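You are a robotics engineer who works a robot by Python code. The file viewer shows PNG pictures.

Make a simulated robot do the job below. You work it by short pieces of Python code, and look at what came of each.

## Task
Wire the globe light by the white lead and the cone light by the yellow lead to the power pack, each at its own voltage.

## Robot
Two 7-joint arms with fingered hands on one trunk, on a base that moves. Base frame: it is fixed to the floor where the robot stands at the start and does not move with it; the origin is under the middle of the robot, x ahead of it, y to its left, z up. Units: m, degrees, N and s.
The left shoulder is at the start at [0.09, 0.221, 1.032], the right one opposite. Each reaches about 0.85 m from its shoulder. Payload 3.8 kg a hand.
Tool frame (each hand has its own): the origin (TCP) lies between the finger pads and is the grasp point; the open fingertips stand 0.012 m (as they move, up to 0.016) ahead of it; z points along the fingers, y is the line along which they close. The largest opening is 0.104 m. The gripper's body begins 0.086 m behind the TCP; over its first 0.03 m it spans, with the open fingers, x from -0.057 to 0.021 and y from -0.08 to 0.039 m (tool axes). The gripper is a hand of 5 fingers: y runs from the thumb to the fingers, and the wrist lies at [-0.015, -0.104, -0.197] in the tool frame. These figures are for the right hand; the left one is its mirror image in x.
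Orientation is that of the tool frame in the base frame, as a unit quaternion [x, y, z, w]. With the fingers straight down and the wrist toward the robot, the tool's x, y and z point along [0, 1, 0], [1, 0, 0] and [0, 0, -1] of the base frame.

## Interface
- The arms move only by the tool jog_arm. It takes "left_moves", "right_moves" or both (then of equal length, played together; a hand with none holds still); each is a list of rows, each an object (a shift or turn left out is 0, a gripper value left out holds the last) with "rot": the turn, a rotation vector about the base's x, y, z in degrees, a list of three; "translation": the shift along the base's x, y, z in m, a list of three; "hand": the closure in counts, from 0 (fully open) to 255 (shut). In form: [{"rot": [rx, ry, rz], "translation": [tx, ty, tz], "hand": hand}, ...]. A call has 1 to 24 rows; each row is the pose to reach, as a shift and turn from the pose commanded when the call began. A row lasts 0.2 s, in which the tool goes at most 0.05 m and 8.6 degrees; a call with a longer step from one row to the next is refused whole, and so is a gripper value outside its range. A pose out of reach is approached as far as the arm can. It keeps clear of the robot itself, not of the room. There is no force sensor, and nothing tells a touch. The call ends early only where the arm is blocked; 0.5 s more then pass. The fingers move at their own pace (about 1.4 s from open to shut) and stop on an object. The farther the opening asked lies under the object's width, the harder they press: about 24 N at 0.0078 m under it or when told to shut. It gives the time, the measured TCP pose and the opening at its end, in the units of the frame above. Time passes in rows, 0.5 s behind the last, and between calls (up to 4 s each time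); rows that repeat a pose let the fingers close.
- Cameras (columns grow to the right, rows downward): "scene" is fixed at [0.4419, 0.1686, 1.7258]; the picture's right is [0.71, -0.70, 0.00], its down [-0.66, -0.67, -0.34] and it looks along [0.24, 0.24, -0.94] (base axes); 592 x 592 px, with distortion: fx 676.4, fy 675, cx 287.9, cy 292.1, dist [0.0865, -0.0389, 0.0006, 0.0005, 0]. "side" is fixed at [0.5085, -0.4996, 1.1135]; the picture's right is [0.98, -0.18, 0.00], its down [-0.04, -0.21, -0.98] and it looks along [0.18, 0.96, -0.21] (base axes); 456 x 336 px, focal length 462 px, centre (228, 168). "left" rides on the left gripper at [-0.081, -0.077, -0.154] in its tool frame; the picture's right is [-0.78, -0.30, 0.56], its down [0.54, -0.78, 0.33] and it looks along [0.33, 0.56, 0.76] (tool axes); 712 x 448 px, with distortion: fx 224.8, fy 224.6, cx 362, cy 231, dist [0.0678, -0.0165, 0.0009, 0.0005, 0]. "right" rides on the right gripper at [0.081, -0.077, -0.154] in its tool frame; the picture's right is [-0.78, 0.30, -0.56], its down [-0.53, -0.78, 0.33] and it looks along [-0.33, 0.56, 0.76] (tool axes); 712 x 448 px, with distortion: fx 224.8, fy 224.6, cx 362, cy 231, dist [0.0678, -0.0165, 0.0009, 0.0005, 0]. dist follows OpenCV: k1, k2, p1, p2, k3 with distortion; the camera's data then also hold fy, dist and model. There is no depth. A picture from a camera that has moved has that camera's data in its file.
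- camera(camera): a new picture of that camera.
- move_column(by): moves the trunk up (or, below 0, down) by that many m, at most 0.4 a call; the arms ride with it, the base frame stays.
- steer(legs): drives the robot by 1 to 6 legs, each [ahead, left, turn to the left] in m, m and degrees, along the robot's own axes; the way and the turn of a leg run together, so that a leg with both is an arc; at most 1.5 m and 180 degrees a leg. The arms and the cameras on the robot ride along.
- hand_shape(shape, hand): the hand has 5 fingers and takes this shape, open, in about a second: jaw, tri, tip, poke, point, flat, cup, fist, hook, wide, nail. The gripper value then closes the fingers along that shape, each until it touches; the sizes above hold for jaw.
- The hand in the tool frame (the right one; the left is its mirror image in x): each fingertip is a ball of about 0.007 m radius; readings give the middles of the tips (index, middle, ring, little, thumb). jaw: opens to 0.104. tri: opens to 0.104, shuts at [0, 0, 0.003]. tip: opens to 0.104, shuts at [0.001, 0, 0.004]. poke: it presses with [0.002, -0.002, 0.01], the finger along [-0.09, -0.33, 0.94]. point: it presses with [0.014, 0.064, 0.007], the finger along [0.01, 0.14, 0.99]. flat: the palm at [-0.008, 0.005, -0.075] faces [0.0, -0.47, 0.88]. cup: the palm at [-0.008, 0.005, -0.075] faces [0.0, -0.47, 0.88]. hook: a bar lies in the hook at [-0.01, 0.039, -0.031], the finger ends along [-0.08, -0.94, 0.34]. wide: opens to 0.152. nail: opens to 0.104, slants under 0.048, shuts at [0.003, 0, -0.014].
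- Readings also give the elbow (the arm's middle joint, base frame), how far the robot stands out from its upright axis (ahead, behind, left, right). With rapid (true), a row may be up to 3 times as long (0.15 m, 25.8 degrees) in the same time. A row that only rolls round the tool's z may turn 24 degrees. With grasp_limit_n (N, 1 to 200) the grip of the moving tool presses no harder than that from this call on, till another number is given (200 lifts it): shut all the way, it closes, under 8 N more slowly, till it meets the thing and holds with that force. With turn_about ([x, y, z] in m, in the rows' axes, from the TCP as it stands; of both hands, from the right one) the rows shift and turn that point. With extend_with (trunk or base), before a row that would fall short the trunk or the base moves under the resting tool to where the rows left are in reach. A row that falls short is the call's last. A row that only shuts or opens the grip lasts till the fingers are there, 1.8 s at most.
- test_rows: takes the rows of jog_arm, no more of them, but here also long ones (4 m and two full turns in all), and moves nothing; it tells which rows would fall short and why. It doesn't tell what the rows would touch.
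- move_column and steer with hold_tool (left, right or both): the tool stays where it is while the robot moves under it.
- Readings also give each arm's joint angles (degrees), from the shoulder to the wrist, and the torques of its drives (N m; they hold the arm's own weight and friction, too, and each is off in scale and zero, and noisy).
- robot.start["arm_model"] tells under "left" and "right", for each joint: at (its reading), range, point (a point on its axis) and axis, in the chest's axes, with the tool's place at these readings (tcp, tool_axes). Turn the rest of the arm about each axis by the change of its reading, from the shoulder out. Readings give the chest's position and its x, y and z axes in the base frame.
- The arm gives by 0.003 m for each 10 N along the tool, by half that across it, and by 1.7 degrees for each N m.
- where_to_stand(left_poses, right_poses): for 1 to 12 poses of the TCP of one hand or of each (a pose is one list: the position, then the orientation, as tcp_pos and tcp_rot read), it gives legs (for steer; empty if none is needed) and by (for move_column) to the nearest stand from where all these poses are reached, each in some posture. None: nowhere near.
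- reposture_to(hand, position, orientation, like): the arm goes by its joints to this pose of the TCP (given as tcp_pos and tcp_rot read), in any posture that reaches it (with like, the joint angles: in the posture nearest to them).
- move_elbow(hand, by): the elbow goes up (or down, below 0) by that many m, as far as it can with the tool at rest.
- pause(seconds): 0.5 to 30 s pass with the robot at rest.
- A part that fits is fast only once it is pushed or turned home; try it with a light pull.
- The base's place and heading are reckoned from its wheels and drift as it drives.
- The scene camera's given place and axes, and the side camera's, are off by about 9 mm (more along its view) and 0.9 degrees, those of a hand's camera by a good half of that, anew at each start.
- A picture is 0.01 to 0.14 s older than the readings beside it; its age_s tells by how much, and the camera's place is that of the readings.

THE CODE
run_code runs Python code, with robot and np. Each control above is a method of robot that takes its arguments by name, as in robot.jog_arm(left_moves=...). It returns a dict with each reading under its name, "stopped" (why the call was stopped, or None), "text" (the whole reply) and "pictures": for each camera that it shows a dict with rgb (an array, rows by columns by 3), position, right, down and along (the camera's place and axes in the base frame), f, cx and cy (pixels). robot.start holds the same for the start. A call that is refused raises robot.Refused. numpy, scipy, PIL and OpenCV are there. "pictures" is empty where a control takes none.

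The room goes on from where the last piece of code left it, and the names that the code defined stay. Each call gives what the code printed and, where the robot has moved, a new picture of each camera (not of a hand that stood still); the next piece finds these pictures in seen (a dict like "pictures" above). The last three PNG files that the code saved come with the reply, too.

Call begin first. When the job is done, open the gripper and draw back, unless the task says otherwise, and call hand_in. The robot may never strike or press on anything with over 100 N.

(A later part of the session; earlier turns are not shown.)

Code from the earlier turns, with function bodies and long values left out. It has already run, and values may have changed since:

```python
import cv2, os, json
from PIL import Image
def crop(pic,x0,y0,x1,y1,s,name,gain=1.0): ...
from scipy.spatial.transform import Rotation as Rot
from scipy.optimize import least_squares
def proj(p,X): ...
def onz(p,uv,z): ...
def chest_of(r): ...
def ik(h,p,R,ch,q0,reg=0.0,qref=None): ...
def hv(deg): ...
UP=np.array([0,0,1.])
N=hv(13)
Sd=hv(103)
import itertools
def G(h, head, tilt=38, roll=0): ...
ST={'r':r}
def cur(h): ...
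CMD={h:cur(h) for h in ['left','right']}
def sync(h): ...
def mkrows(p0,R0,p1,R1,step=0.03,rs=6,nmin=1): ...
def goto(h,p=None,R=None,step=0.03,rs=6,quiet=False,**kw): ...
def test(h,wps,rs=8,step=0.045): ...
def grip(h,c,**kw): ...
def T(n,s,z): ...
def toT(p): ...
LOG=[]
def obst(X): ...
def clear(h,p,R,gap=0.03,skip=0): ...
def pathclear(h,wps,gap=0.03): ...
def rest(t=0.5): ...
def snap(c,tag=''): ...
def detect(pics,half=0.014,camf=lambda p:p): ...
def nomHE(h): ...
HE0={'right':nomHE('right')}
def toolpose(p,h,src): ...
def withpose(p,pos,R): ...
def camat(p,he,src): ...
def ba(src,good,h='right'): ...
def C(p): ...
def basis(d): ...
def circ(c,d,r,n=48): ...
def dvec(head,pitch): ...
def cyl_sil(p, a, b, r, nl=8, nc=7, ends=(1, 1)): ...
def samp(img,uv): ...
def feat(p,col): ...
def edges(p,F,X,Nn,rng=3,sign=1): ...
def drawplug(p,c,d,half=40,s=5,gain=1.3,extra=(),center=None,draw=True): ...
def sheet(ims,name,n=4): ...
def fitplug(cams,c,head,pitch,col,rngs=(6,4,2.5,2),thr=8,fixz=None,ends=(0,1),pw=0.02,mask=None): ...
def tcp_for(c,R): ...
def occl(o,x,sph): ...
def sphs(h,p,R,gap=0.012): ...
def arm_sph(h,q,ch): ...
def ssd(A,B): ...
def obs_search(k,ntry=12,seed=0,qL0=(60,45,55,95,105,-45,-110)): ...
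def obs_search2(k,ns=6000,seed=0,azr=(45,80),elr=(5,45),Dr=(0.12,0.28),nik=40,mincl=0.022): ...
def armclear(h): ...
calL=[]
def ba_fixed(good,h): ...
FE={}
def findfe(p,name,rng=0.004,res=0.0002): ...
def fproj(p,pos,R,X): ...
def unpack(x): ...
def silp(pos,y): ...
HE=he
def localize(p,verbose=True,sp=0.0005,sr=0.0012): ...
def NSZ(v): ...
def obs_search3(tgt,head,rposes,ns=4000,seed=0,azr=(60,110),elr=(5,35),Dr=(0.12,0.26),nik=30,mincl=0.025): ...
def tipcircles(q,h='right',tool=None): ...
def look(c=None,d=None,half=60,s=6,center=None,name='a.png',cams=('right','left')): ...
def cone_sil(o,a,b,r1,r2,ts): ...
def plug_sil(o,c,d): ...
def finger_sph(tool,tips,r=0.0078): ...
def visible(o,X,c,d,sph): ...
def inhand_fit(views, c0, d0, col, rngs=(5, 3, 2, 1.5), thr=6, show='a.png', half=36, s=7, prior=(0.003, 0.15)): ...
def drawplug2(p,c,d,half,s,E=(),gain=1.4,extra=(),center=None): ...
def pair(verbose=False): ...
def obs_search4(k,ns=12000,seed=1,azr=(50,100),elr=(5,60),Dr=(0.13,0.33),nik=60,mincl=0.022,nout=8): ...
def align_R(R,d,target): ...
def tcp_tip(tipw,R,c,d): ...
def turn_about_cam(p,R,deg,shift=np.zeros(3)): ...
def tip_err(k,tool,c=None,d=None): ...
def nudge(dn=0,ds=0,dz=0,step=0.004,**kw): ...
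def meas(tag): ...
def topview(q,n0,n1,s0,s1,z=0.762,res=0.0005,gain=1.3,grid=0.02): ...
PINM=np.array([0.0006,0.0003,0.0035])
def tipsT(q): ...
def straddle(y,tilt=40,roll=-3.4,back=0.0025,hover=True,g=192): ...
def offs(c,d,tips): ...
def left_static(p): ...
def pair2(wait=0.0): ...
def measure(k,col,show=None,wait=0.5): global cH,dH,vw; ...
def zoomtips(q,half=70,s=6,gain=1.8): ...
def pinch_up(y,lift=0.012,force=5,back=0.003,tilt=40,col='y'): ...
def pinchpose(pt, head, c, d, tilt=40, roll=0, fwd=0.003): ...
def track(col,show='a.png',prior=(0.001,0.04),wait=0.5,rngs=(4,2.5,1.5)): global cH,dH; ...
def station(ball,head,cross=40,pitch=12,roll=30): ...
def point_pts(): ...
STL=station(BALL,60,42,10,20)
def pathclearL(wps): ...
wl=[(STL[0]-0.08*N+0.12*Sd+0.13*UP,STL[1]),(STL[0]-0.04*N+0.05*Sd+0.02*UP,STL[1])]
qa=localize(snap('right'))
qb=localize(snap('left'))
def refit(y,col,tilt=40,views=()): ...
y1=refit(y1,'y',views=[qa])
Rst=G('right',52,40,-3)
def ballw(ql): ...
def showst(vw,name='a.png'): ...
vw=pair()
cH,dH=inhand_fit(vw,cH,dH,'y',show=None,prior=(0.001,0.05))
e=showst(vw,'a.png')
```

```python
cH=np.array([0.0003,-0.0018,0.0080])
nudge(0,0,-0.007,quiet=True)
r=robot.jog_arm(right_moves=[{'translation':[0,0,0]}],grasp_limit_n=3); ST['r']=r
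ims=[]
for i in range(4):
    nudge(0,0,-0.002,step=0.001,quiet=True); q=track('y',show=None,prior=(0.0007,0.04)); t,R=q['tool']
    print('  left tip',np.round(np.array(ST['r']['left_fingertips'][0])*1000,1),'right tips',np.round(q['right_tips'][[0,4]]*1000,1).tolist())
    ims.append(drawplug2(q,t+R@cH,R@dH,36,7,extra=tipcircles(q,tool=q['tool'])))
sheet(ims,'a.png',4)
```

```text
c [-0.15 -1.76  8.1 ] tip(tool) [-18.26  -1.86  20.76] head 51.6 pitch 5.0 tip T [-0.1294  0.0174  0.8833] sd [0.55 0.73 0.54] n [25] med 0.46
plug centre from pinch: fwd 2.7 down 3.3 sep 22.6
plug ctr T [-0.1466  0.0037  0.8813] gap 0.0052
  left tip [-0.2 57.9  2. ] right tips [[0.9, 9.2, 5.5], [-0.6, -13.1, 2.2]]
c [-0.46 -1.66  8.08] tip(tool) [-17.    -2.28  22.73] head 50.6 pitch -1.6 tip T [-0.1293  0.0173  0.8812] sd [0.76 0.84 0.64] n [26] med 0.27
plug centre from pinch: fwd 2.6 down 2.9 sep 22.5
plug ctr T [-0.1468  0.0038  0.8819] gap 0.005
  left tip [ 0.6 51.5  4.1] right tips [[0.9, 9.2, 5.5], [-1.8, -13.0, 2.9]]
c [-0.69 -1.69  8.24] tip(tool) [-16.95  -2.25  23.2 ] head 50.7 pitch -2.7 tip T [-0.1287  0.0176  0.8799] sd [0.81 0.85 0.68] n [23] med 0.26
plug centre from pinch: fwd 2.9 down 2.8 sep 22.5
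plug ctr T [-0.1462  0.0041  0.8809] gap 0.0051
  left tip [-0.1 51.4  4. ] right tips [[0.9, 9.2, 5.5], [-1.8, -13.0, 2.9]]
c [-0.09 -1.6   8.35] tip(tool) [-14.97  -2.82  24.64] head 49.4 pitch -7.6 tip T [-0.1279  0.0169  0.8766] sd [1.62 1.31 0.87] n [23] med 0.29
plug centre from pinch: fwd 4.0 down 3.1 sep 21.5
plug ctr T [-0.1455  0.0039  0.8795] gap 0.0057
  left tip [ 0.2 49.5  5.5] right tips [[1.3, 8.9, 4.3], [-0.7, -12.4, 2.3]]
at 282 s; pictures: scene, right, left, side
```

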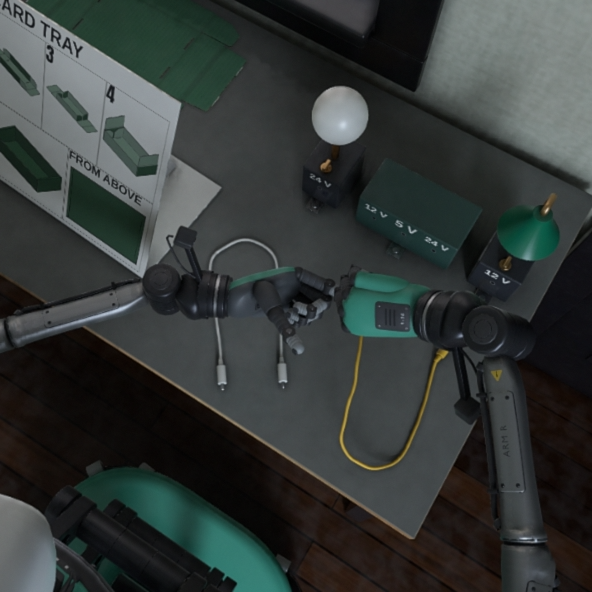

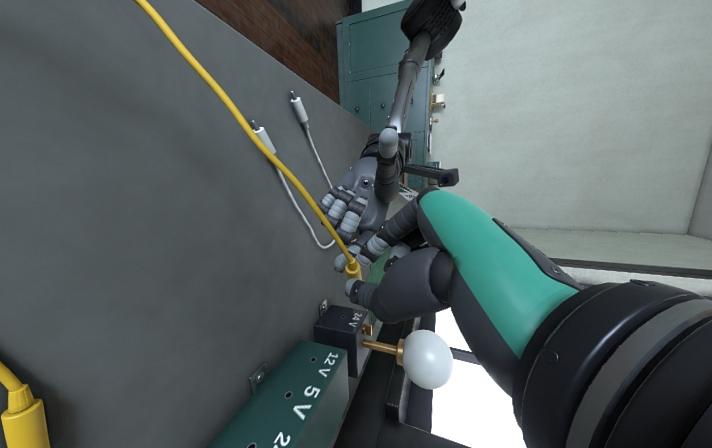

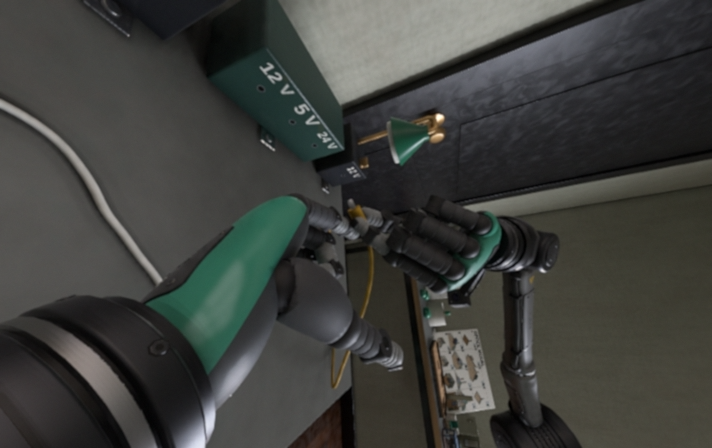

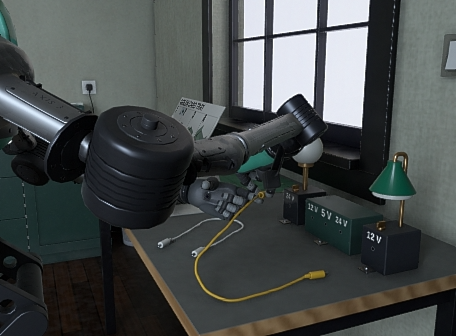

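```python
Image.fromarray(np.hstack([cv2.resize((255*(LOG[i]['rgb'][230:310,315:395]/255.)**(1/1.4)).astype(np.uint8),None,fx=5,fy=5,interpolation=cv2.INTER_CUBIC) for i in (114,116,117,118,119)])).save('d.png')
crop(seen['left'],310,180,410,270,8,'e.png',1.7)
r=ST['r']; print(r['left_fingertips'],r['left_finger_gap'],NSZ(cur('left')[0]-CMD['left'][0]),NSZ(cur('right')[0]-CMD['right'][0]))
```

```text
[[0.0002, 0.0495, 0.0055], [0.0088, -0.0041, -0.0471], [0.0247, -0.0064, -0.0564], [0.0369, -0.0098, -0.0622], [-0.0003, -0.0595, 0.002]] 0.0926 [ 0.0004  0.0007 -0.0001] [0.0019 0.0008 0.0039]
at 282 s; pictures: d.png, e.png
```

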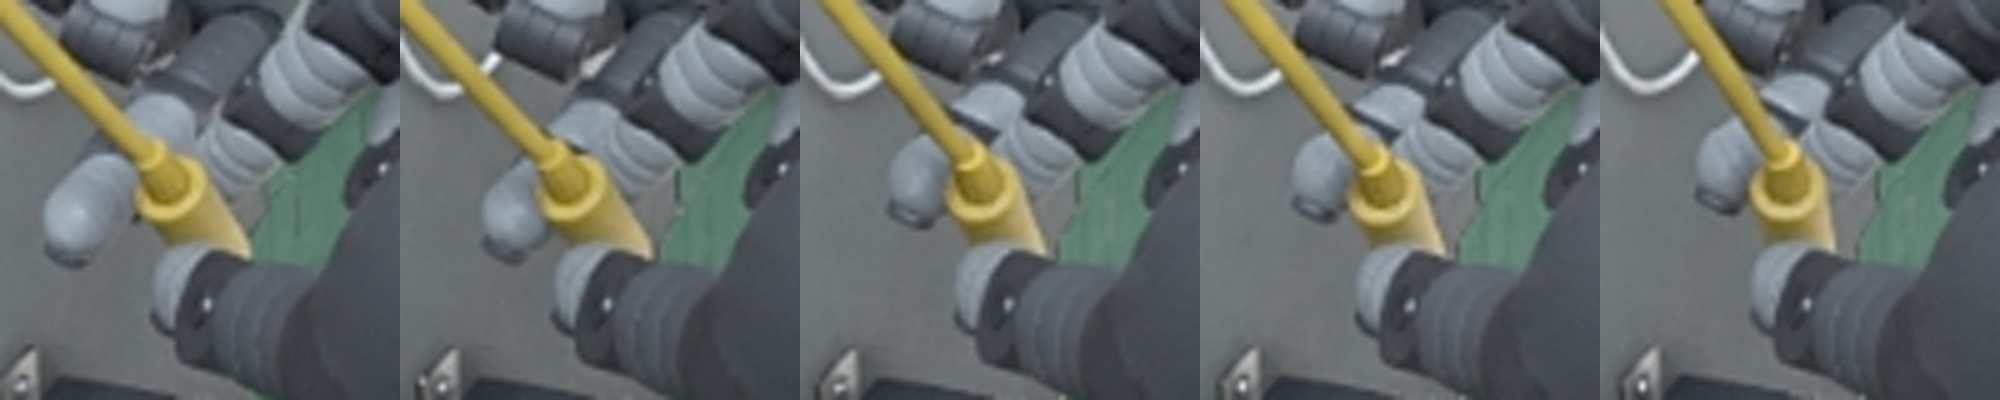

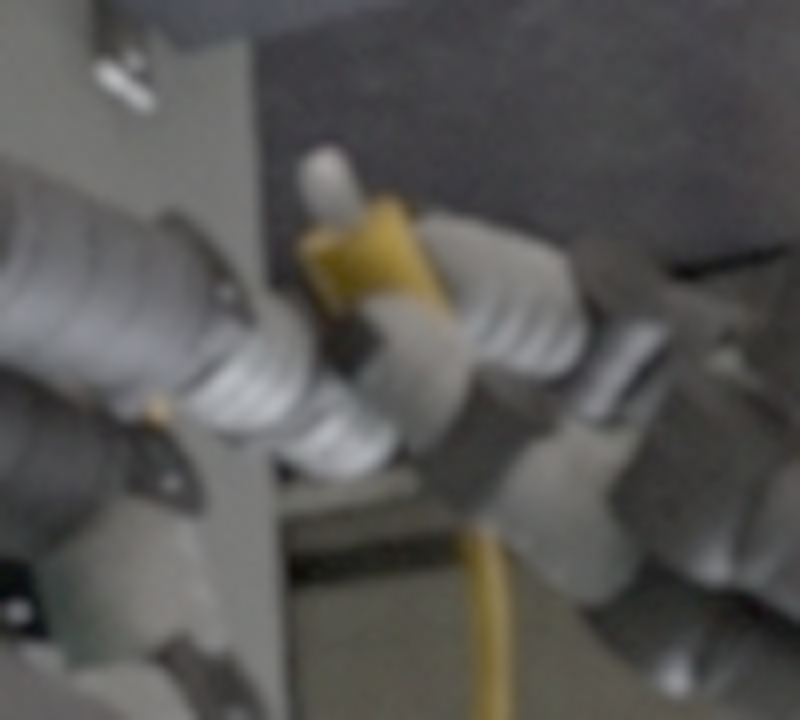

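```python
r=robot.jog_arm(right_moves=[{'translation':[0,0,0]}],grasp_limit_n=5); ST['r']=r
nudge(0,0,0.018,step=0.004,quiet=True); nudge(0.01,-0.06,0,step=0.012,quiet=True)
q=track('y',show=None); t,R=q['tool']
Rl=G('right',35,44,-3)
goto('right',T(-0.128,-0.05,0.7715)-Rl@PINM,Rl,step=0.012,rs=3,quiet=True)
grip('right',196); nudge(0,0,0.03,step=0.01,quiet=True)
def station2(pt,head,cross=35,pitch=0,roll=0):
    f=hv(head+180+cross)*np.cos(np.radians(pitch))+UP*np.sin(np.radians(pitch))
    y=-(UP-f*(UP@f)); y/=np.linalg.norm(y); R=np.stack([np.cross(y,f),y,f],1)
    R=Rot.from_rotvec(hv(head)*np.radians(roll)).as_matrix()@R
    return pt-R@(PINM*[-1,1,1]),R
res=[]; ch=chest_of(ST['r'])
for n_,s_,z_,hd,cr,ro in itertools.product([-0.13,-0.16,-0.19],[-0.05,-0.02,0.01,0.04],[0.84,0.86],[20,35,50],[25,40,55],[0]):
    pt=T(n_,s_,z_); pL,RL=station2(pt+0.008*hv(hd),hd,cr,0,ro); SL=sphs('left',pL,RL,0.02)
    Rr=G('right',hd,40); SR=sphs('right',pt-Rr@PINM,Rr,0.012)
    cl=min(float((v-SL[1]).min()) for v in obst(SL[0]).values()); hh=ssd((SL[0][2:],SL[1][2:]),SR); cr_=min(float((v-SR[1]).min()) for v in obst(SR[0]).values())
    if cl>0.025 and hh>0.004 and cr_>0.025: res.append(((n_,s_,z_,hd,cr,ro),cl,hh,cr_,pL,RL))
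print(len(res)); res.sort(key=lambda x:-(x[0][1]*0.5+x[0][0]*0.5-x[0][2]*0.5-x[0][3]*0.001+min(x[1],0.04)+2*x[2]))
k=0
for x in res:
    q,e,m=ik('left',x[4],x[5],ch,np.array([30,20,-30,80,110,-40,80.])); A=arm_sph('left',q,ch); acl=min(float((vv-A[1]).min()) for vv in obst(A[0]).values())
    if e<0.05 and m>12 and acl>0.025:
        print(x[0],np.round(x[1:4],3),np.round(q),round(m),round(acl,3),toT(A[0][0]),'cam',toT(x[4]+x[5]@HE['left'][0])); k+=1
    if k>14: break
```

```text
c [ 0.27 -1.67  8.73] tip(tool) [-16.48  -2.75  23.1 ] head 49.3 pitch -0.9 tip T [-0.1164 -0.0436  0.894 ] sd [1.06 1.09 0.9 ] n [21] med 0.21
plug centre from pinch: fwd 2.8 down 4.1 sep 21.8
plug ctr T [-0.1342 -0.0567  0.8943] gap 0.0044
right gap 0.0243 tips [-0.0004, 0.0198, 0.0042] [-0.0003, -0.0194, 0.0027] None
18
(-0.19, -0.02, 0.86, 20, 55, 0) [0.03  0.012 0.093] [ 70.   7. -65.  44. 110. -83.  87.] 30 0.043 [-0.3892  0.3163  1.0195] cam [-0.0347  0.0841  0.9358]
(-0.13, -0.02, 0.86, 50, 55, 0) [0.028 0.012 0.093] [ 58.  16. -53.  66.  91. -62. 117.] 39 0.039 [-0.4237  0.3621  0.9727] cam [-0.0475  0.1478  0.9358]
(-0.19, -0.05, 0.86, 20, 55, 0) [0.042 0.012 0.093] [ 72.   2. -66.  38. 110. -82.  87.] 25 0.07 [-0.3868  0.2887  1.0253] cam [-0.0347  0.0541  0.9358]
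(-0.16, -0.02, 0.86, 50, 55, 0) [0.039 0.012 0.093] [ 52.  19. -51.  76.  86. -62. 122.] 42 0.05 [-0.443   0.3777  0.9547] cam [-0.0775  0.1478  0.9358]
(-0.19, -0.02, 0.86, 35, 55, 0) [0.038 0.012 0.093] [ 60.  18. -58.  68. 100. -70. 107.] 41 0.042 [-0.4212  0.3721  0.9798] cam [-0.0669  0.1207  0.9358]
(-0.19, -0.02, 0.86, 35, 40, 0) [0.029 0.016 0.093] [ 70.   8. -65.  44. 110. -83.  87.] 31 0.041 [-0.3896  0.3188  1.0189] cam [-0.0352  0.0861  0.9358]
(-0.19, -0.05, 0.86, 35, 40, 0) [0.042 0.016 0.093] [ 72.   2. -66.  39. 110. -82.  87.] 25 0.068 [-0.3871  0.2915  1.0244] cam [-0.0352  0.0561  0.9358]
(-0.13, -0.05, 0.86, 50, 55, 0) [0.03  0.012 0.093] [ 60.  12. -56.  63.  91. -59. 118.] 35 0.059 [-0.4155  0.3439  0.9788] cam [-0.0475  0.1178  0.9358]
(-0.19, -0.02, 0.86, 50, 40, 0) [0.036 0.016 0.093] [ 60.  18. -58.  69. 100. -70. 107.] 41 0.041 [-0.4221  0.3741  0.9794] cam [-0.0679  0.1225  0.9358]
(-0.16, -0.05, 0.86, 35, 55, 0) [0.029 0.012 0.093] [ 66.   9. -61.  53. 102. -70. 102.] 32 0.056 [-0.4001  0.326   0.9998] cam [-0.0369  0.0907  0.9358]
(-0.19, -0.02, 0.86, 50, 25, 0) [0.029 0.019 0.093] [ 70.   8. -65.  45. 110. -83.  87.] 31 0.04 [-0.3902  0.3217  1.018 ] cam [-0.0362  0.0879  0.9358]
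(-0.16, -0.05, 0.86, 50, 55, 0) [0.042 0.012 0.093] [ 55.  15. -54.  74.  86. -60. 124.] 38 0.07 [-0.4336  0.3603  0.9596] cam [-0.0775  0.1178  0.9358]
(-0.19, -0.05, 0.86, 35, 55, 0) [0.042 0.012 0.093] [ 61.  14. -60.  65.  99. -68. 108.] 37 0.062 [-0.4147  0.3507  0.9817] cam [-0.0669  0.0907  0.9358]
(-0.19, -0.02, 0.86, 50, 55, 0) [0.042 0.012 0.093] [ 47.  21. -48.  85.  82. -63. 127.] 44 0.065 [-0.4631  0.3892  0.9388] cam [-0.1075  0.1478  0.9358]
(-0.19, -0.05, 0.86, 50, 25, 0) [0.042 0.019 0.093] [ 71.   3. -66.  40. 110. -82.  87.] 26 0.066 [-0.3875  0.2949  1.0231] cam [-0.0362  0.0579  0.9358]
at 294 s; pictures: scene, right, left, side
```

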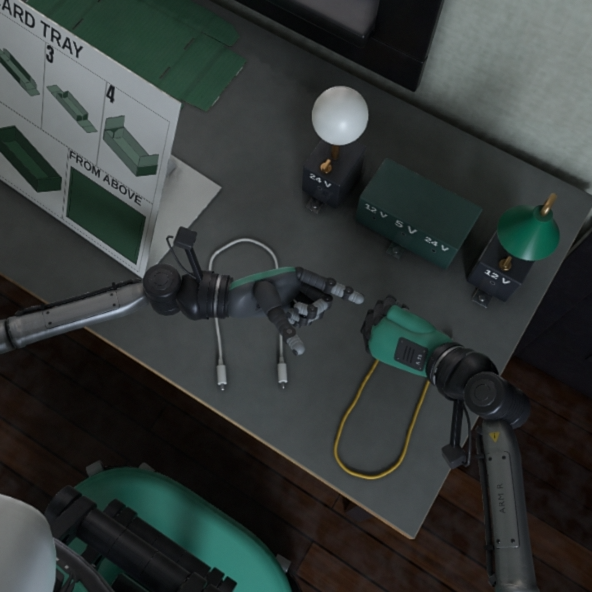

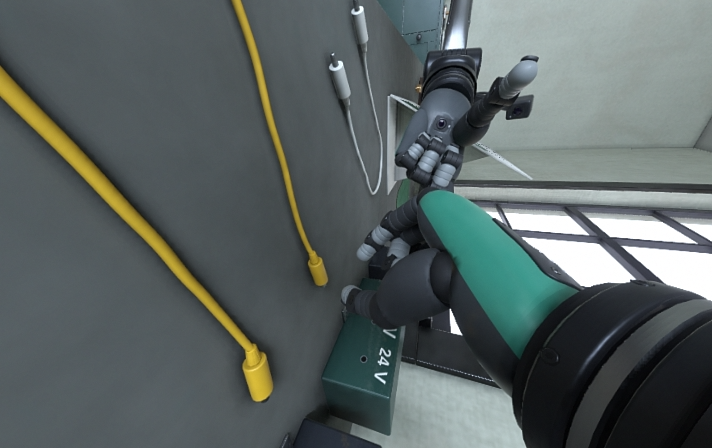

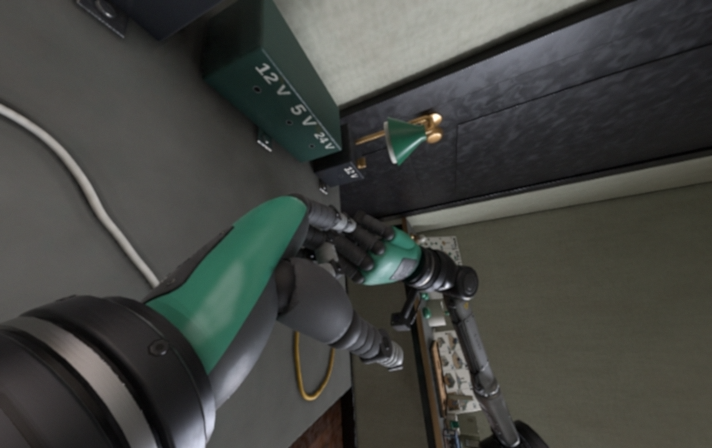

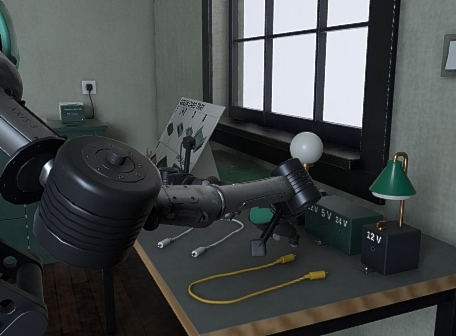

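```python
def pathclear2(wps,gap=0.03):
    p0,R0=CMD['left']; m=pathclear('left',wps,gap); SR=sphs('right',*CMD['right'],0.025); hh=9
    for p,R in wps:
        for pp,RR in mkrows(p0,R0,np.array(p),R,0.01,3): hh=min(hh,ssd(sphs('left',pp,RR,gap),SR))
        p0,R0=np.array(p),R
    return {k:v for k,v in m.items() if v<0.08},round(float(hh),3)
HOP=T(-0.17,-0.025,0.86); HOH=46
ST2=station2(HOP+0.008*hv(HOH),HOH,52)
WAIT=(ST2[0]-0.045*ST2[1][:,2]-0.02*N+0.02*UP,ST2[1])
grip('left',180)
wl=[(CMD['left'][0]-0.04*N+0.02*Sd+0.03*UP,CMD['left'][1]),WAIT]
print(pathclear2(wl),clear('left',*ST2)); test('left',wl+[ST2])
```

```text
left gap 0.0262 tips [0.0, 0.021, 0.0041] [-0.0003, -0.0218, 0.0028] None
({'table': 0.044, 'globe': 0.072, 'sign': 0.005}, 0.032) {'table': 0.037, 'pack': 0.113, 'gbox': 0.099, 'cbox': 0.18, 'knobs': 0.091, 'globe': 0.047, 'cone': 0.189, 'sign': 0.04}
every row is in reach
left fingertips at the last pose, as now bent (base frame): [[0.714, 0.301, 0.839], [0.698, 0.351, 0.864], [0.681, 0.356, 0.867], [0.669, 0.362, 0.869], [0.714, 0.302, 0.882]]
at 296 s; pictures: scene, left, side
```

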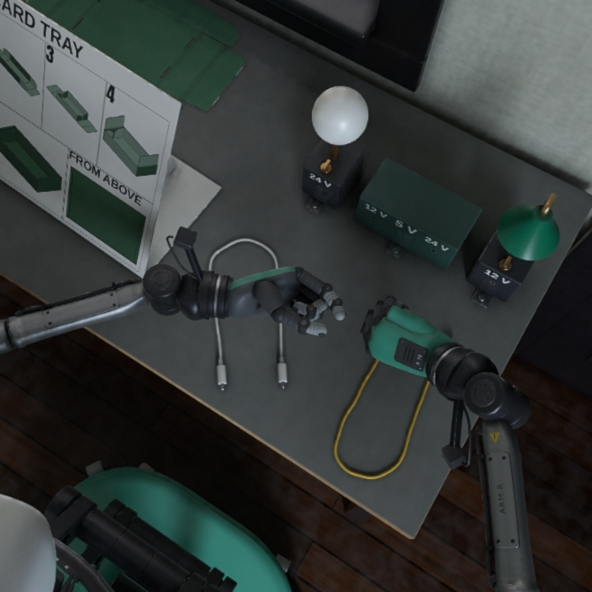

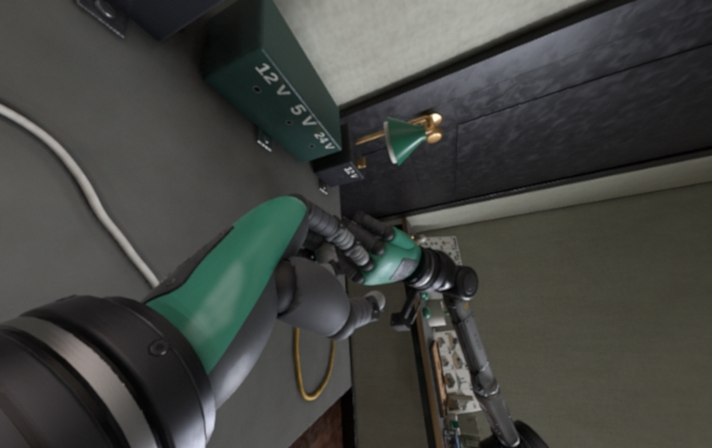

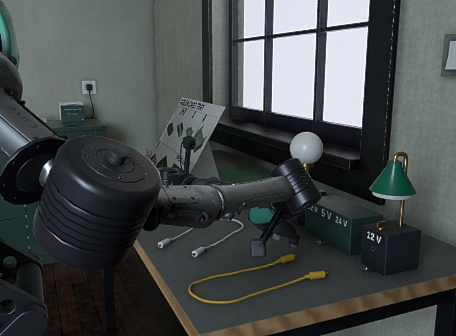

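```python
WAIT=(ST2[0]-0.04*N+0.025*Sd+0.055*UP,ST2[1])
wl=[(CMD['left'][0]-0.06*N+0.0*Sd+0.04*UP,CMD['left'][1]),WAIT]
print(pathclear2(wl[:1]),pathclear2(wl)); 
Rh=G('right',HOH,42,0)
def hhpath(wr,Lpose,gap=0.024,skip=0):
    p0,R0=wr[0]; SL=sphs('left',*Lpose,gap); SL=(SL[0][skip:],SL[1][skip:]); m=9
    for p,R in wr[1:]:
        for pp,RR in mkrows(p0,R0,np.array(p),R,0.005,3): m=min(m,ssd(sphs('right',pp,RR,0.01),SL))
        p0,R0=p,R
    return round(float(m),4)
RA=(T(-0.16,-0.095,0.80)-Rh@PINM,Rh); RB=(HOP-0.04*hv(HOH+15)-Rh@PINM,Rh); RC=(HOP-Rh@PINM,Rh)
Rk=G('right',31,40,-3.4)
print(hhpath([CMD['right'],(T(-0.128,-0.05,0.768)-Rk@PINM,Rk),(T(-0.128,-0.05,0.79)-Rk@PINM,Rk),RA],WAIT),hhpath([RA,RB],ST2),hhpath([RB,RC],ST2))
test('left',wl+[ST2])
```

```text
({'table': 0.044, 'sign': 0.029}, 0.029) ({'table': 0.044, 'sign': 0.029}, 0.029)
0.0323 0.0291 0.009
every row is in reach
left fingertips at the last pose, as now bent (base frame): [[0.714, 0.301, 0.839], [0.698, 0.351, 0.864], [0.681, 0.356, 0.867], [0.669, 0.362, 0.869], [0.714, 0.302, 0.882]]
at 296 s; pictures: scene, side
```

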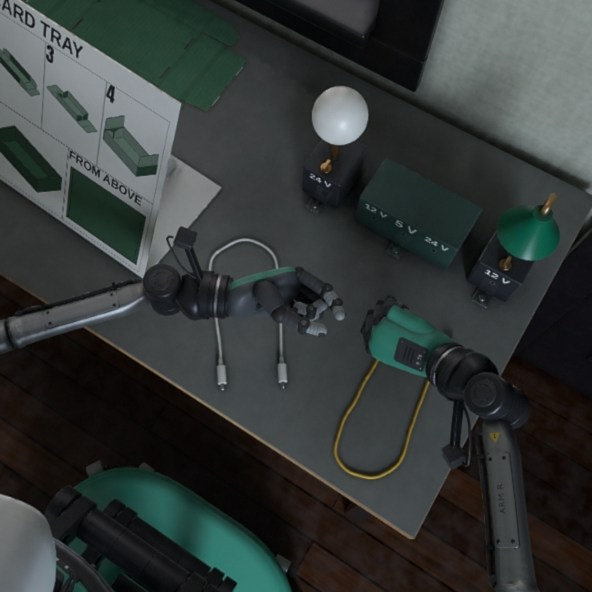

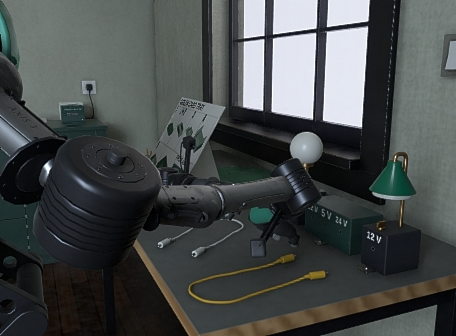

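```python
for w_ in wl: goto('left',*w_)
print(armclear('left'))
goto('right',*RA,quiet=True)
goto('left',*ST2); print(armclear('left')); grip('left',195)
goto('right',*RB,quiet=True)
vw=pair(True)
def ltips(q,src='avg'):
    t,R=toolpose(q,'left',src); return np.array([t+R@q['left_tips'][i] for i in (0,4)])
def showho(vw,name='a.png',plug=True,half=45,s=7):
    b=ltips(vw[1][0]); t,R=vw[0][1]; ims=[]
    for q,_ in vw:
        ex=[circ(x,(x-q['position'])/np.linalg.norm(x-q['position']),0.007) for x in b]+tipcircles(q,tool=(t,R))
        ctr=(b.mean(0)+t+R@PINM)/2
        ims.append(drawplug2(q,t+R@cH,R@dH,half,s,extra=ex,gain=1.6,center=ctr) if plug else drawplug(q,ctr,N,half,s,1.6,ex,ctr,False))
    sheet(ims,name,2); print('left tips T',toT(b)); return b
b=showho(vw,plug=False)
```

```text
left at [0.6083 0.3141 0.9263] err mm [0.5 1.2 0.4] deg [ 0.17  0.06 -0.11] q [28.0, 38.5, -51.6, 109.1, 123.3, -12.8, 27.9] elbow [0.2195, 0.6908, 0.922] gap 0.0292
left at [0.6694 0.3186 0.915 ] err mm [ 1.7 -1.9 -0.3] deg [-0.07 -0.17 -0.05] q [95.0, 34.0, -106.7, 89.5, 141.0, -38.7, 107.4] elbow [0.3775, 0.7027, 1.1246] gap 0.0292
{'sign': 0.072}
left at [0.7135 0.3043 0.8597] err mm [ 1.2 -0.8 -0.6] deg [-0.15 -0.17 -0.05] q [85.5, 23.2, -101.9, 70.6, 140.8, -43.3, 100.4] elbow [0.4054, 0.6568, 1.0795] gap 0.0292
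{'sign': 0.044}
left gap 0.0228 tips [0.0006, 0.0165, 0.0029] [-0.0004, -0.017, 0.0023] None
loc right 9 feat, shift mm [ 0.66 -0.31 -0.11] rms px 0.041 tool-cmd (n,s,z) mm [ 1.19 -0.16  1.56]
left tips T [[-0.1622 -0.0206  0.8405]
 [-0.1627 -0.0191  0.8798]]
at 305 s; pictures: scene, right, left, side, a.png
```

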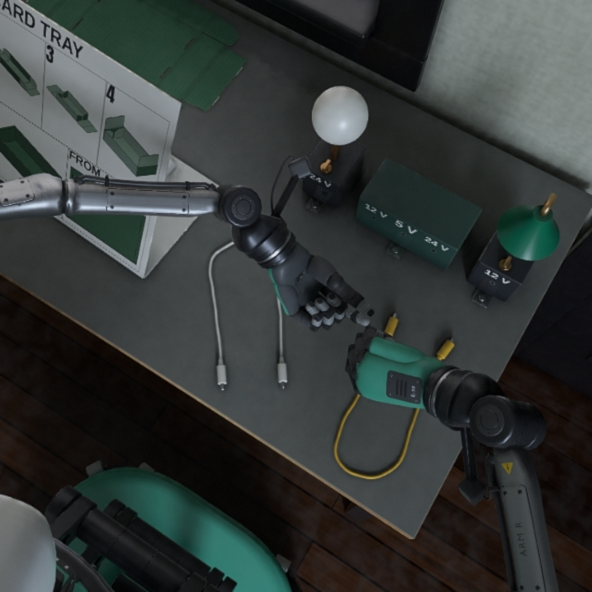

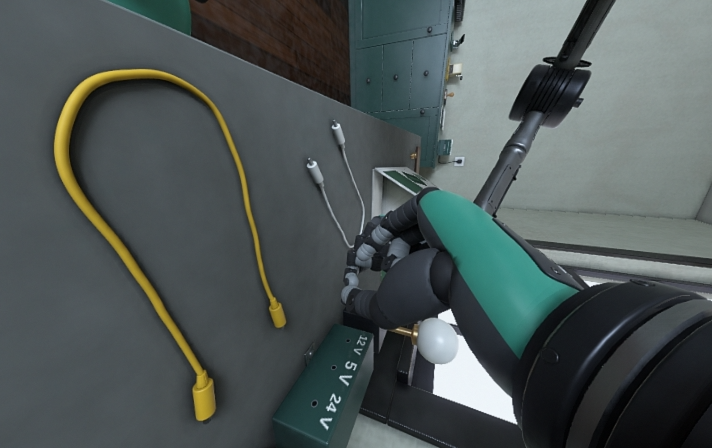

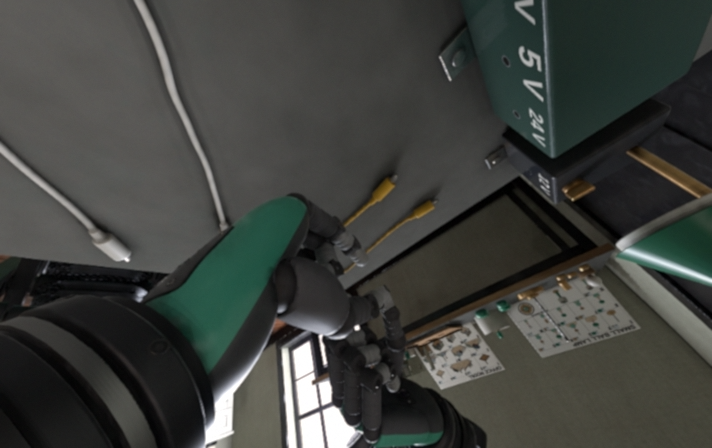

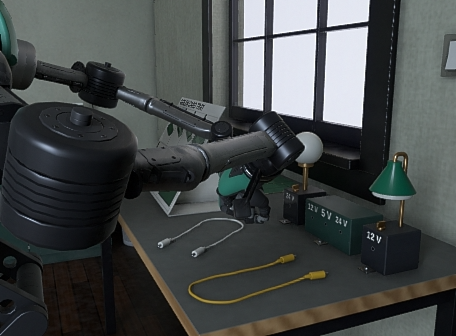

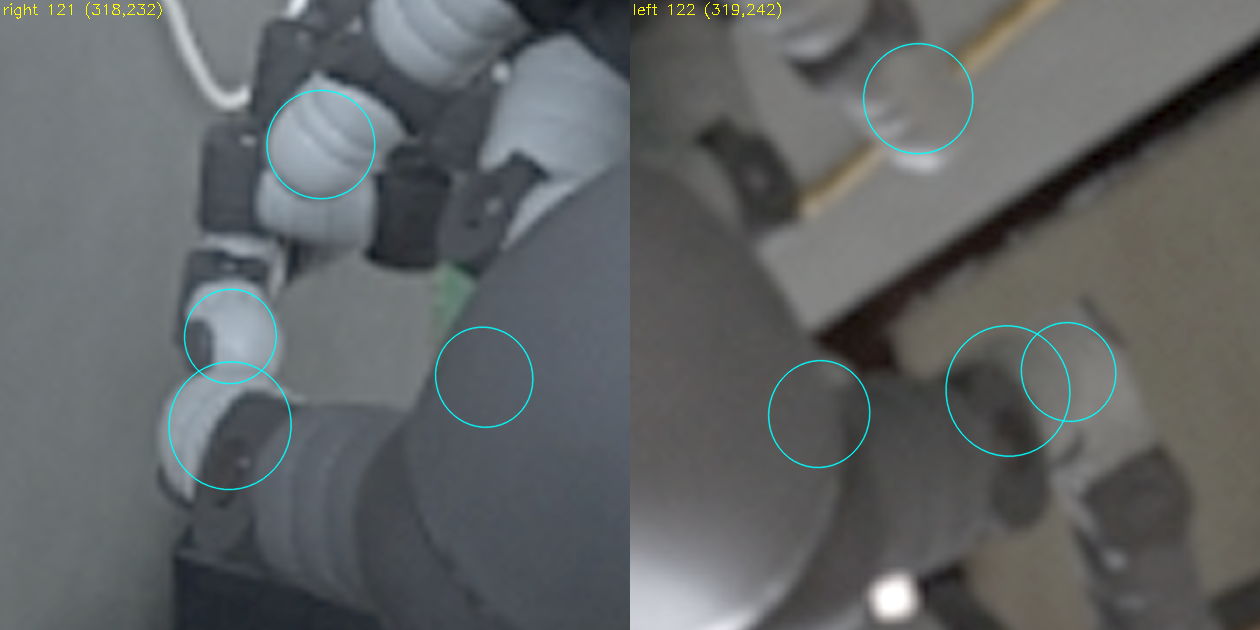

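```python
ids=[p['id'] for p in calL]+[26,71,105,113,122]
OBSL=[]
for i in ids:
    q=C(LOG[i]); o=[(nm,findfe(q,nm,0.008)) for nm in FE]; o=[(nm,x[0]) for nm,x in o if x]
    print(i,len(o),np.round(np.mean([u-proj(q,FE[nm][0]) for nm,u in o],0),2) if o else '')
    if len(o)>=2: OBSL.append((i,np.array([FE[nm][0] for nm,_ in o]),np.array([u for _,u in o])))
def baL(OBSL,h='left'):
    TPs=[toolpose(LOG[i],h,'avg') for i,_,_ in OBSL]
    def f(x):
        e=(HE0[h][0]+x[:3],HE0[h][1]@Rot.from_rotvec(x[3:6]).as_matrix()); out=[]
        for (i,X,uv),(t,R),d in zip(OBSL,TPs,x[6:].reshape(-1,6)):
            R=Rot.from_rotvec(d[3:]).as_matrix()@R; out.append((fproj(LOG[i],t+d[:3]+R@e[0],R@e[1],X)-uv).ravel()/0.15)
        return np.concatenate(out+[(x[6:].reshape(-1,6)/np.array([0.0005]*3+[0.001]*3)).ravel(),x[:6]/np.array([0.004]*3+[0.008]*3)])
    s=least_squares(f,np.zeros(6+6*len(OBSL)),x_scale=0.001,loss='soft_l1'); x=s.x
    print(x[:6]*1000,np.sqrt(np.diag(np.linalg.inv(s.jac.T@s.jac)))[:6]*1000); print(np.round(x[6:].reshape(-1,6)*1000,2))
    return (HE0[h][0]+x[:3],HE0[h][1]@Rot.from_rotvec(x[3:6]).as_matrix())
heL2=baL(OBSL)
q=camat(LOG[122],heL2,'avg'); print(proj(q,ltips(LOG[122])[0]),proj(C(LOG[122]),ltips(LOG[122])[0]),'seen approx',(319+(915-630)/7,242+118/7))
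```

```text
16 11 [0.69 0.83]
17 11 [ 0.14 -0.13]
18 7 [ 0.37 -0.37]
19 10 [ 0.11 -0.46]
20 13 [-0.06 -0.14]
21 14 [-0.11  0.05]
22 12 [-1.05  0.07]
23 8 [-0.05  0.5 ]
24 13 [-0.05  0.03]
26 10 [-0.82  0.42]
71 9 [-1.49  1.35]
105 10 [0.16 1.94]
113 11 [0.79 1.76]
122 6 [-3.28  2.93]
[-1.9879  1.3927 -3.4163 -0.7185 -6.1759  1.4514] [0.2841 0.2592 0.2495 0.6984 0.745  0.5083]
[[ 0.54 -0.98  0.58 -0.33 -0.25 -0.02]
 [ 0.63  0.16  0.2   0.02 -0.05  0.96]
 [ 0.35  0.11  0.75  0.24 -0.13  0.  ]
 [ 0.54  0.22  0.45  0.43 -0.03  0.21]
 [ 0.59  0.43 -0.07 -0.38 -0.16  0.28]
 [ 0.21  0.21  0.05 -0.56 -0.23  0.58]
 [-0.1   0.27 -1.01 -0.29  0.17  0.46]
 [-0.09 -0.36  0.1  -0.36 -0.03 -0.09]
 [ 0.49  0.13 -0.19  0.19 -0.1   0.08]
 [ 0.5  -0.44 -0.27  1.94  0.17 -0.29]
 [ 0.5  -1.   -0.75  0.19  0.04  0.06]
 [ 0.07  1.71  0.77  0.33 -0.58  0.2 ]
 [ 0.3   1.64 -0.17  0.19 -0.    0.56]
 [ 1.03  1.14  0.33 -0.04 -0.27 -0.01]]
[360.8529 257.8796] [361.1725 257.6029] seen approx (359.7142857142857, 258.85714285714283)
at 305 s; pictures: none, as the robot has not moved
```

```python
HE['left']=heL2
q=vw[0][0]; c_=onz(q,(278,315),0.766)
y1=fitplug([q],c_,30,0,'y',rngs=(8,5,3,2),fixz=0.7661,pw=1)
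goto('right',*RA,quiet=True); goto('left',*WAIT,quiet=True)
y1=refit(y1,'y',views=[q])
cH,dH,q=pinch_up(y1,back=0.004)
goto('right',*RA,step=0.012,rs=3,quiet=True); goto('left',*ST2,quiet=True)
goto('right',*RB,step=0.012,quiet=True)
q=track('y',show=None); vw=[(q,q['tool']),(C(snap('left')),q['tool'])]
b=showho(vw)
```

```text
fit [ 0.7596  0.2793  0.7661 22.3467 -0.0114] T [-0.1233 -0.0529  0.7661] med res 0.08 n 28
right gap 0.0243 tips [-0.0004, 0.0198, 0.0042] [-0.0003, -0.0194, 0.0027] None
fit [ 0.7596  0.2792  0.7661 22.5197  0.0111] T [-0.1234 -0.053   0.7661] med res 0.1 n 51
clear {'table': 0.011, 'pack': 0.117, 'gbox': 0.182, 'cbox': 0.127, 'knobs': 0.15, 'globe': 0.219, 'cone': 0.145, 'sign': 0.29}
right gap 0.0243 tips [-0.0004, 0.0198, 0.0042] [-0.0003, -0.0194, 0.0027] None
pinch err [ 1.   0.  -0.1]
pinch err [-0.3  0.5 -0. ]
right gap 0.0174 tips [-0.0006, 0.016, 0.0035] [-0.0004, -0.0166, 0.0027] None
right gap 0.0 tips [0.0013, 0.01, 0.0046] [-0.0024, -0.0126, 0.0045] None
tips [[-0.1293 -0.0428  0.7679]
 [-0.1233 -0.0648  0.7692]]
c [-1.11 -1.24  9.03] tip(tool) [-18.04  -1.15  23.22] head 22.8 pitch -0.2 tip T [-0.1032 -0.0506  0.7753] sd [1.26 1.26 0.86] n [24] med 0.29
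plug centre from pinch: fwd 4.1 down 3.0 sep 22.9
c [-1.06 -0.94  9.29] tip(tool) [-18.22  -0.63  23.22] head 46.9 pitch 2.7 tip T [-0.1709 -0.0402  0.857 ] sd [0.79 1.04 0.96] n [21] med 0.28
plug centre from pinch: fwd 4.2 down 3.3 sep 22.9
plug ctr T [-0.1892 -0.0525  0.856 ] gap 0.0018
left tips T [[-0.163  -0.0208  0.8391]
 [-0.1636 -0.0193  0.8784]]
at 324 s; pictures: scene, right, side, c.png, a.png
```

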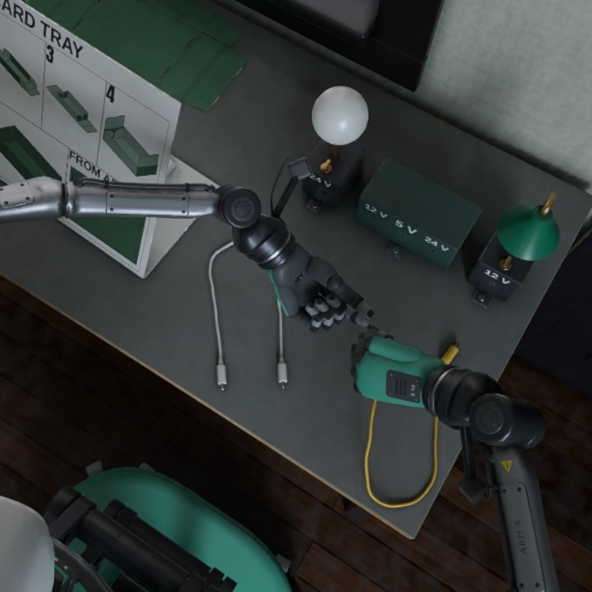

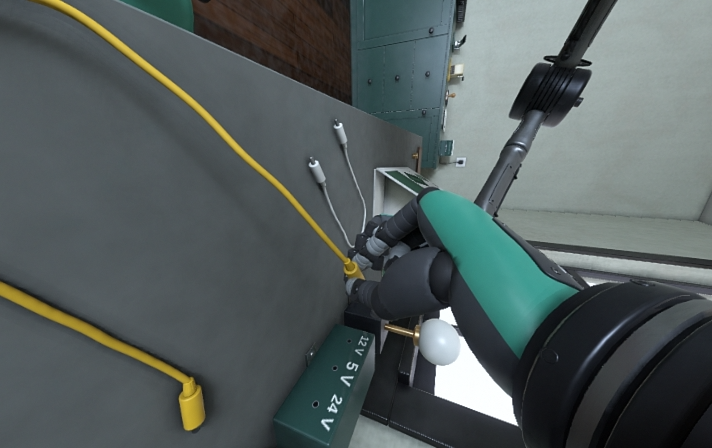

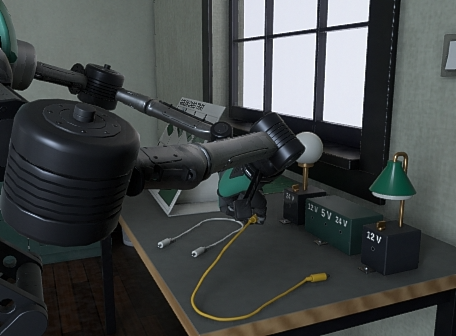

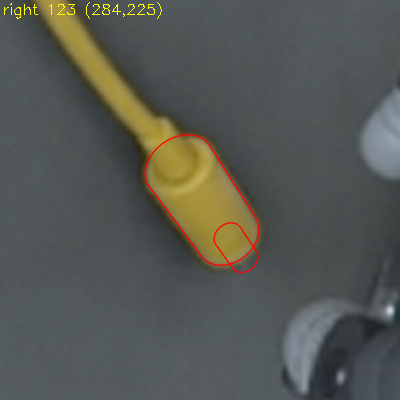

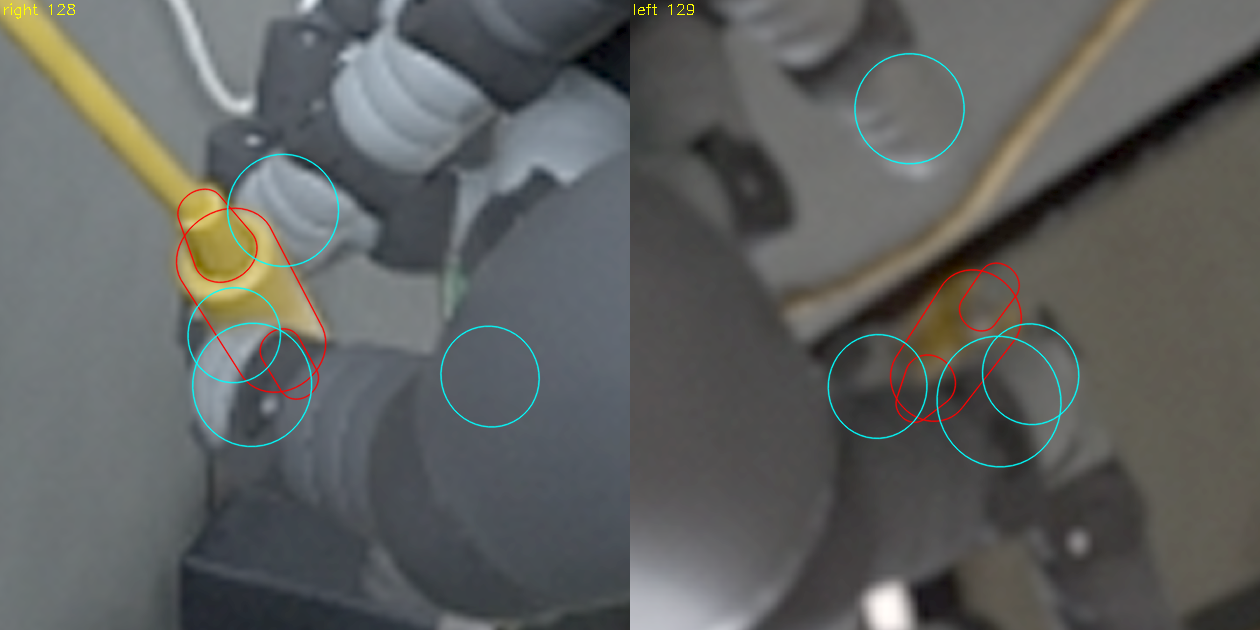

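```python
def to_left(col):
    global vw
    for it in range(2):
        t,R=vw[0][1]; m=ltips(vw[1][0]).mean(0)+0.0005*CMD['left'][1][:,2]
        e=t+R@(cH+dH*0.0055)-m; print('plug front - left pinch',np.round(NSZ(e)*1000,1))
        if np.linalg.norm(e)<0.0012: break
        goto('right',CMD['right'][0]-e,step=0.01,quiet=True)
        q=track(col,show=None,prior=(0.0005,0.03)); vw=[(q,q['tool']),(C(snap('left')),q['tool'])]
    t,R=vw[0][1]; print('final',np.round(NSZ(t+R@(cH+dH*0.0055)-m)*1000,1))
cH=np.array([-0.0007,-0.0012,0.0087])
to_left('y'); showho(vw,'a.png')
grip('left',255,grasp_limit_n=6); rest(1.0); print(ST['r']['left_fingertips'],ST['r']['left_finger_gap'],ST['r']['right_finger_gap'])
q=track('y',show=None,prior=(0.0005,0.03)); vw=[(q,q['tool']),(C(snap('left')),q['tool'])]; showho(vw,'b.png')
```

```text
plug front - left pinch [-21.7 -29.5  -2.3]
c [-0.85 -1.2   8.8 ] tip(tool) [-18.12  -0.87  22.58] head 47.0 pitch 3.3 tip T [-0.1499 -0.0119  0.8612] sd [0.5  0.61 0.62] n [23] med 0.29
plug centre from pinch: fwd 3.6 down 3.0 sep 22.9
plug ctr T [-0.1682 -0.0242  0.8599] gap 0.0018
plug front - left pinch [-0.3 -0.6  1.5]
c [-0.95 -1.2   8.91] tip(tool) [-18.3   -1.02  22.6 ] head 46.6 pitch 3.5 tip T [-0.1485 -0.0114  0.8589] sd [0.49 0.62 0.61] n [23] med 0.22
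plug centre from pinch: fwd 3.8 down 3.1 sep 22.9
plug ctr T [-0.1668 -0.0236  0.8575] gap 0.0018
final [ 1.1 -0.1 -0.9]
left tips T [[-0.1631 -0.0207  0.8391]
 [-0.1636 -0.0192  0.8784]]
left gap 0.0089 tips [-0.0013, 0.0105, 0.0041] [-0.0004, -0.0123, 0.0034] None
[[-0.0013, 0.0105, 0.0041], [0.0081, -0.0022, -0.059], [0.0248, -0.0047, -0.0656], [0.0367, -0.0063, -0.0701], [-0.0004, -0.0123, 0.0034]] 0.0078 0.0048
c [-1.18 -1.08  8.91] tip(tool) [-18.61   0.17  22.44] head 49.4 pitch 4.0 tip T [-0.1488 -0.01    0.8592] sd [0.64 0.74 0.83] n [19] med 0.43
plug centre from pinch: fwd 4.1 down 2.7 sep 21.8
plug ctr T [-0.1665 -0.0231  0.8577] gap 0.0048
left tips T [[-0.162  -0.0207  0.8472]
 [-0.163  -0.0199  0.87  ]]
at 331 s; pictures: scene, right, left, side, a.png, b.png
```

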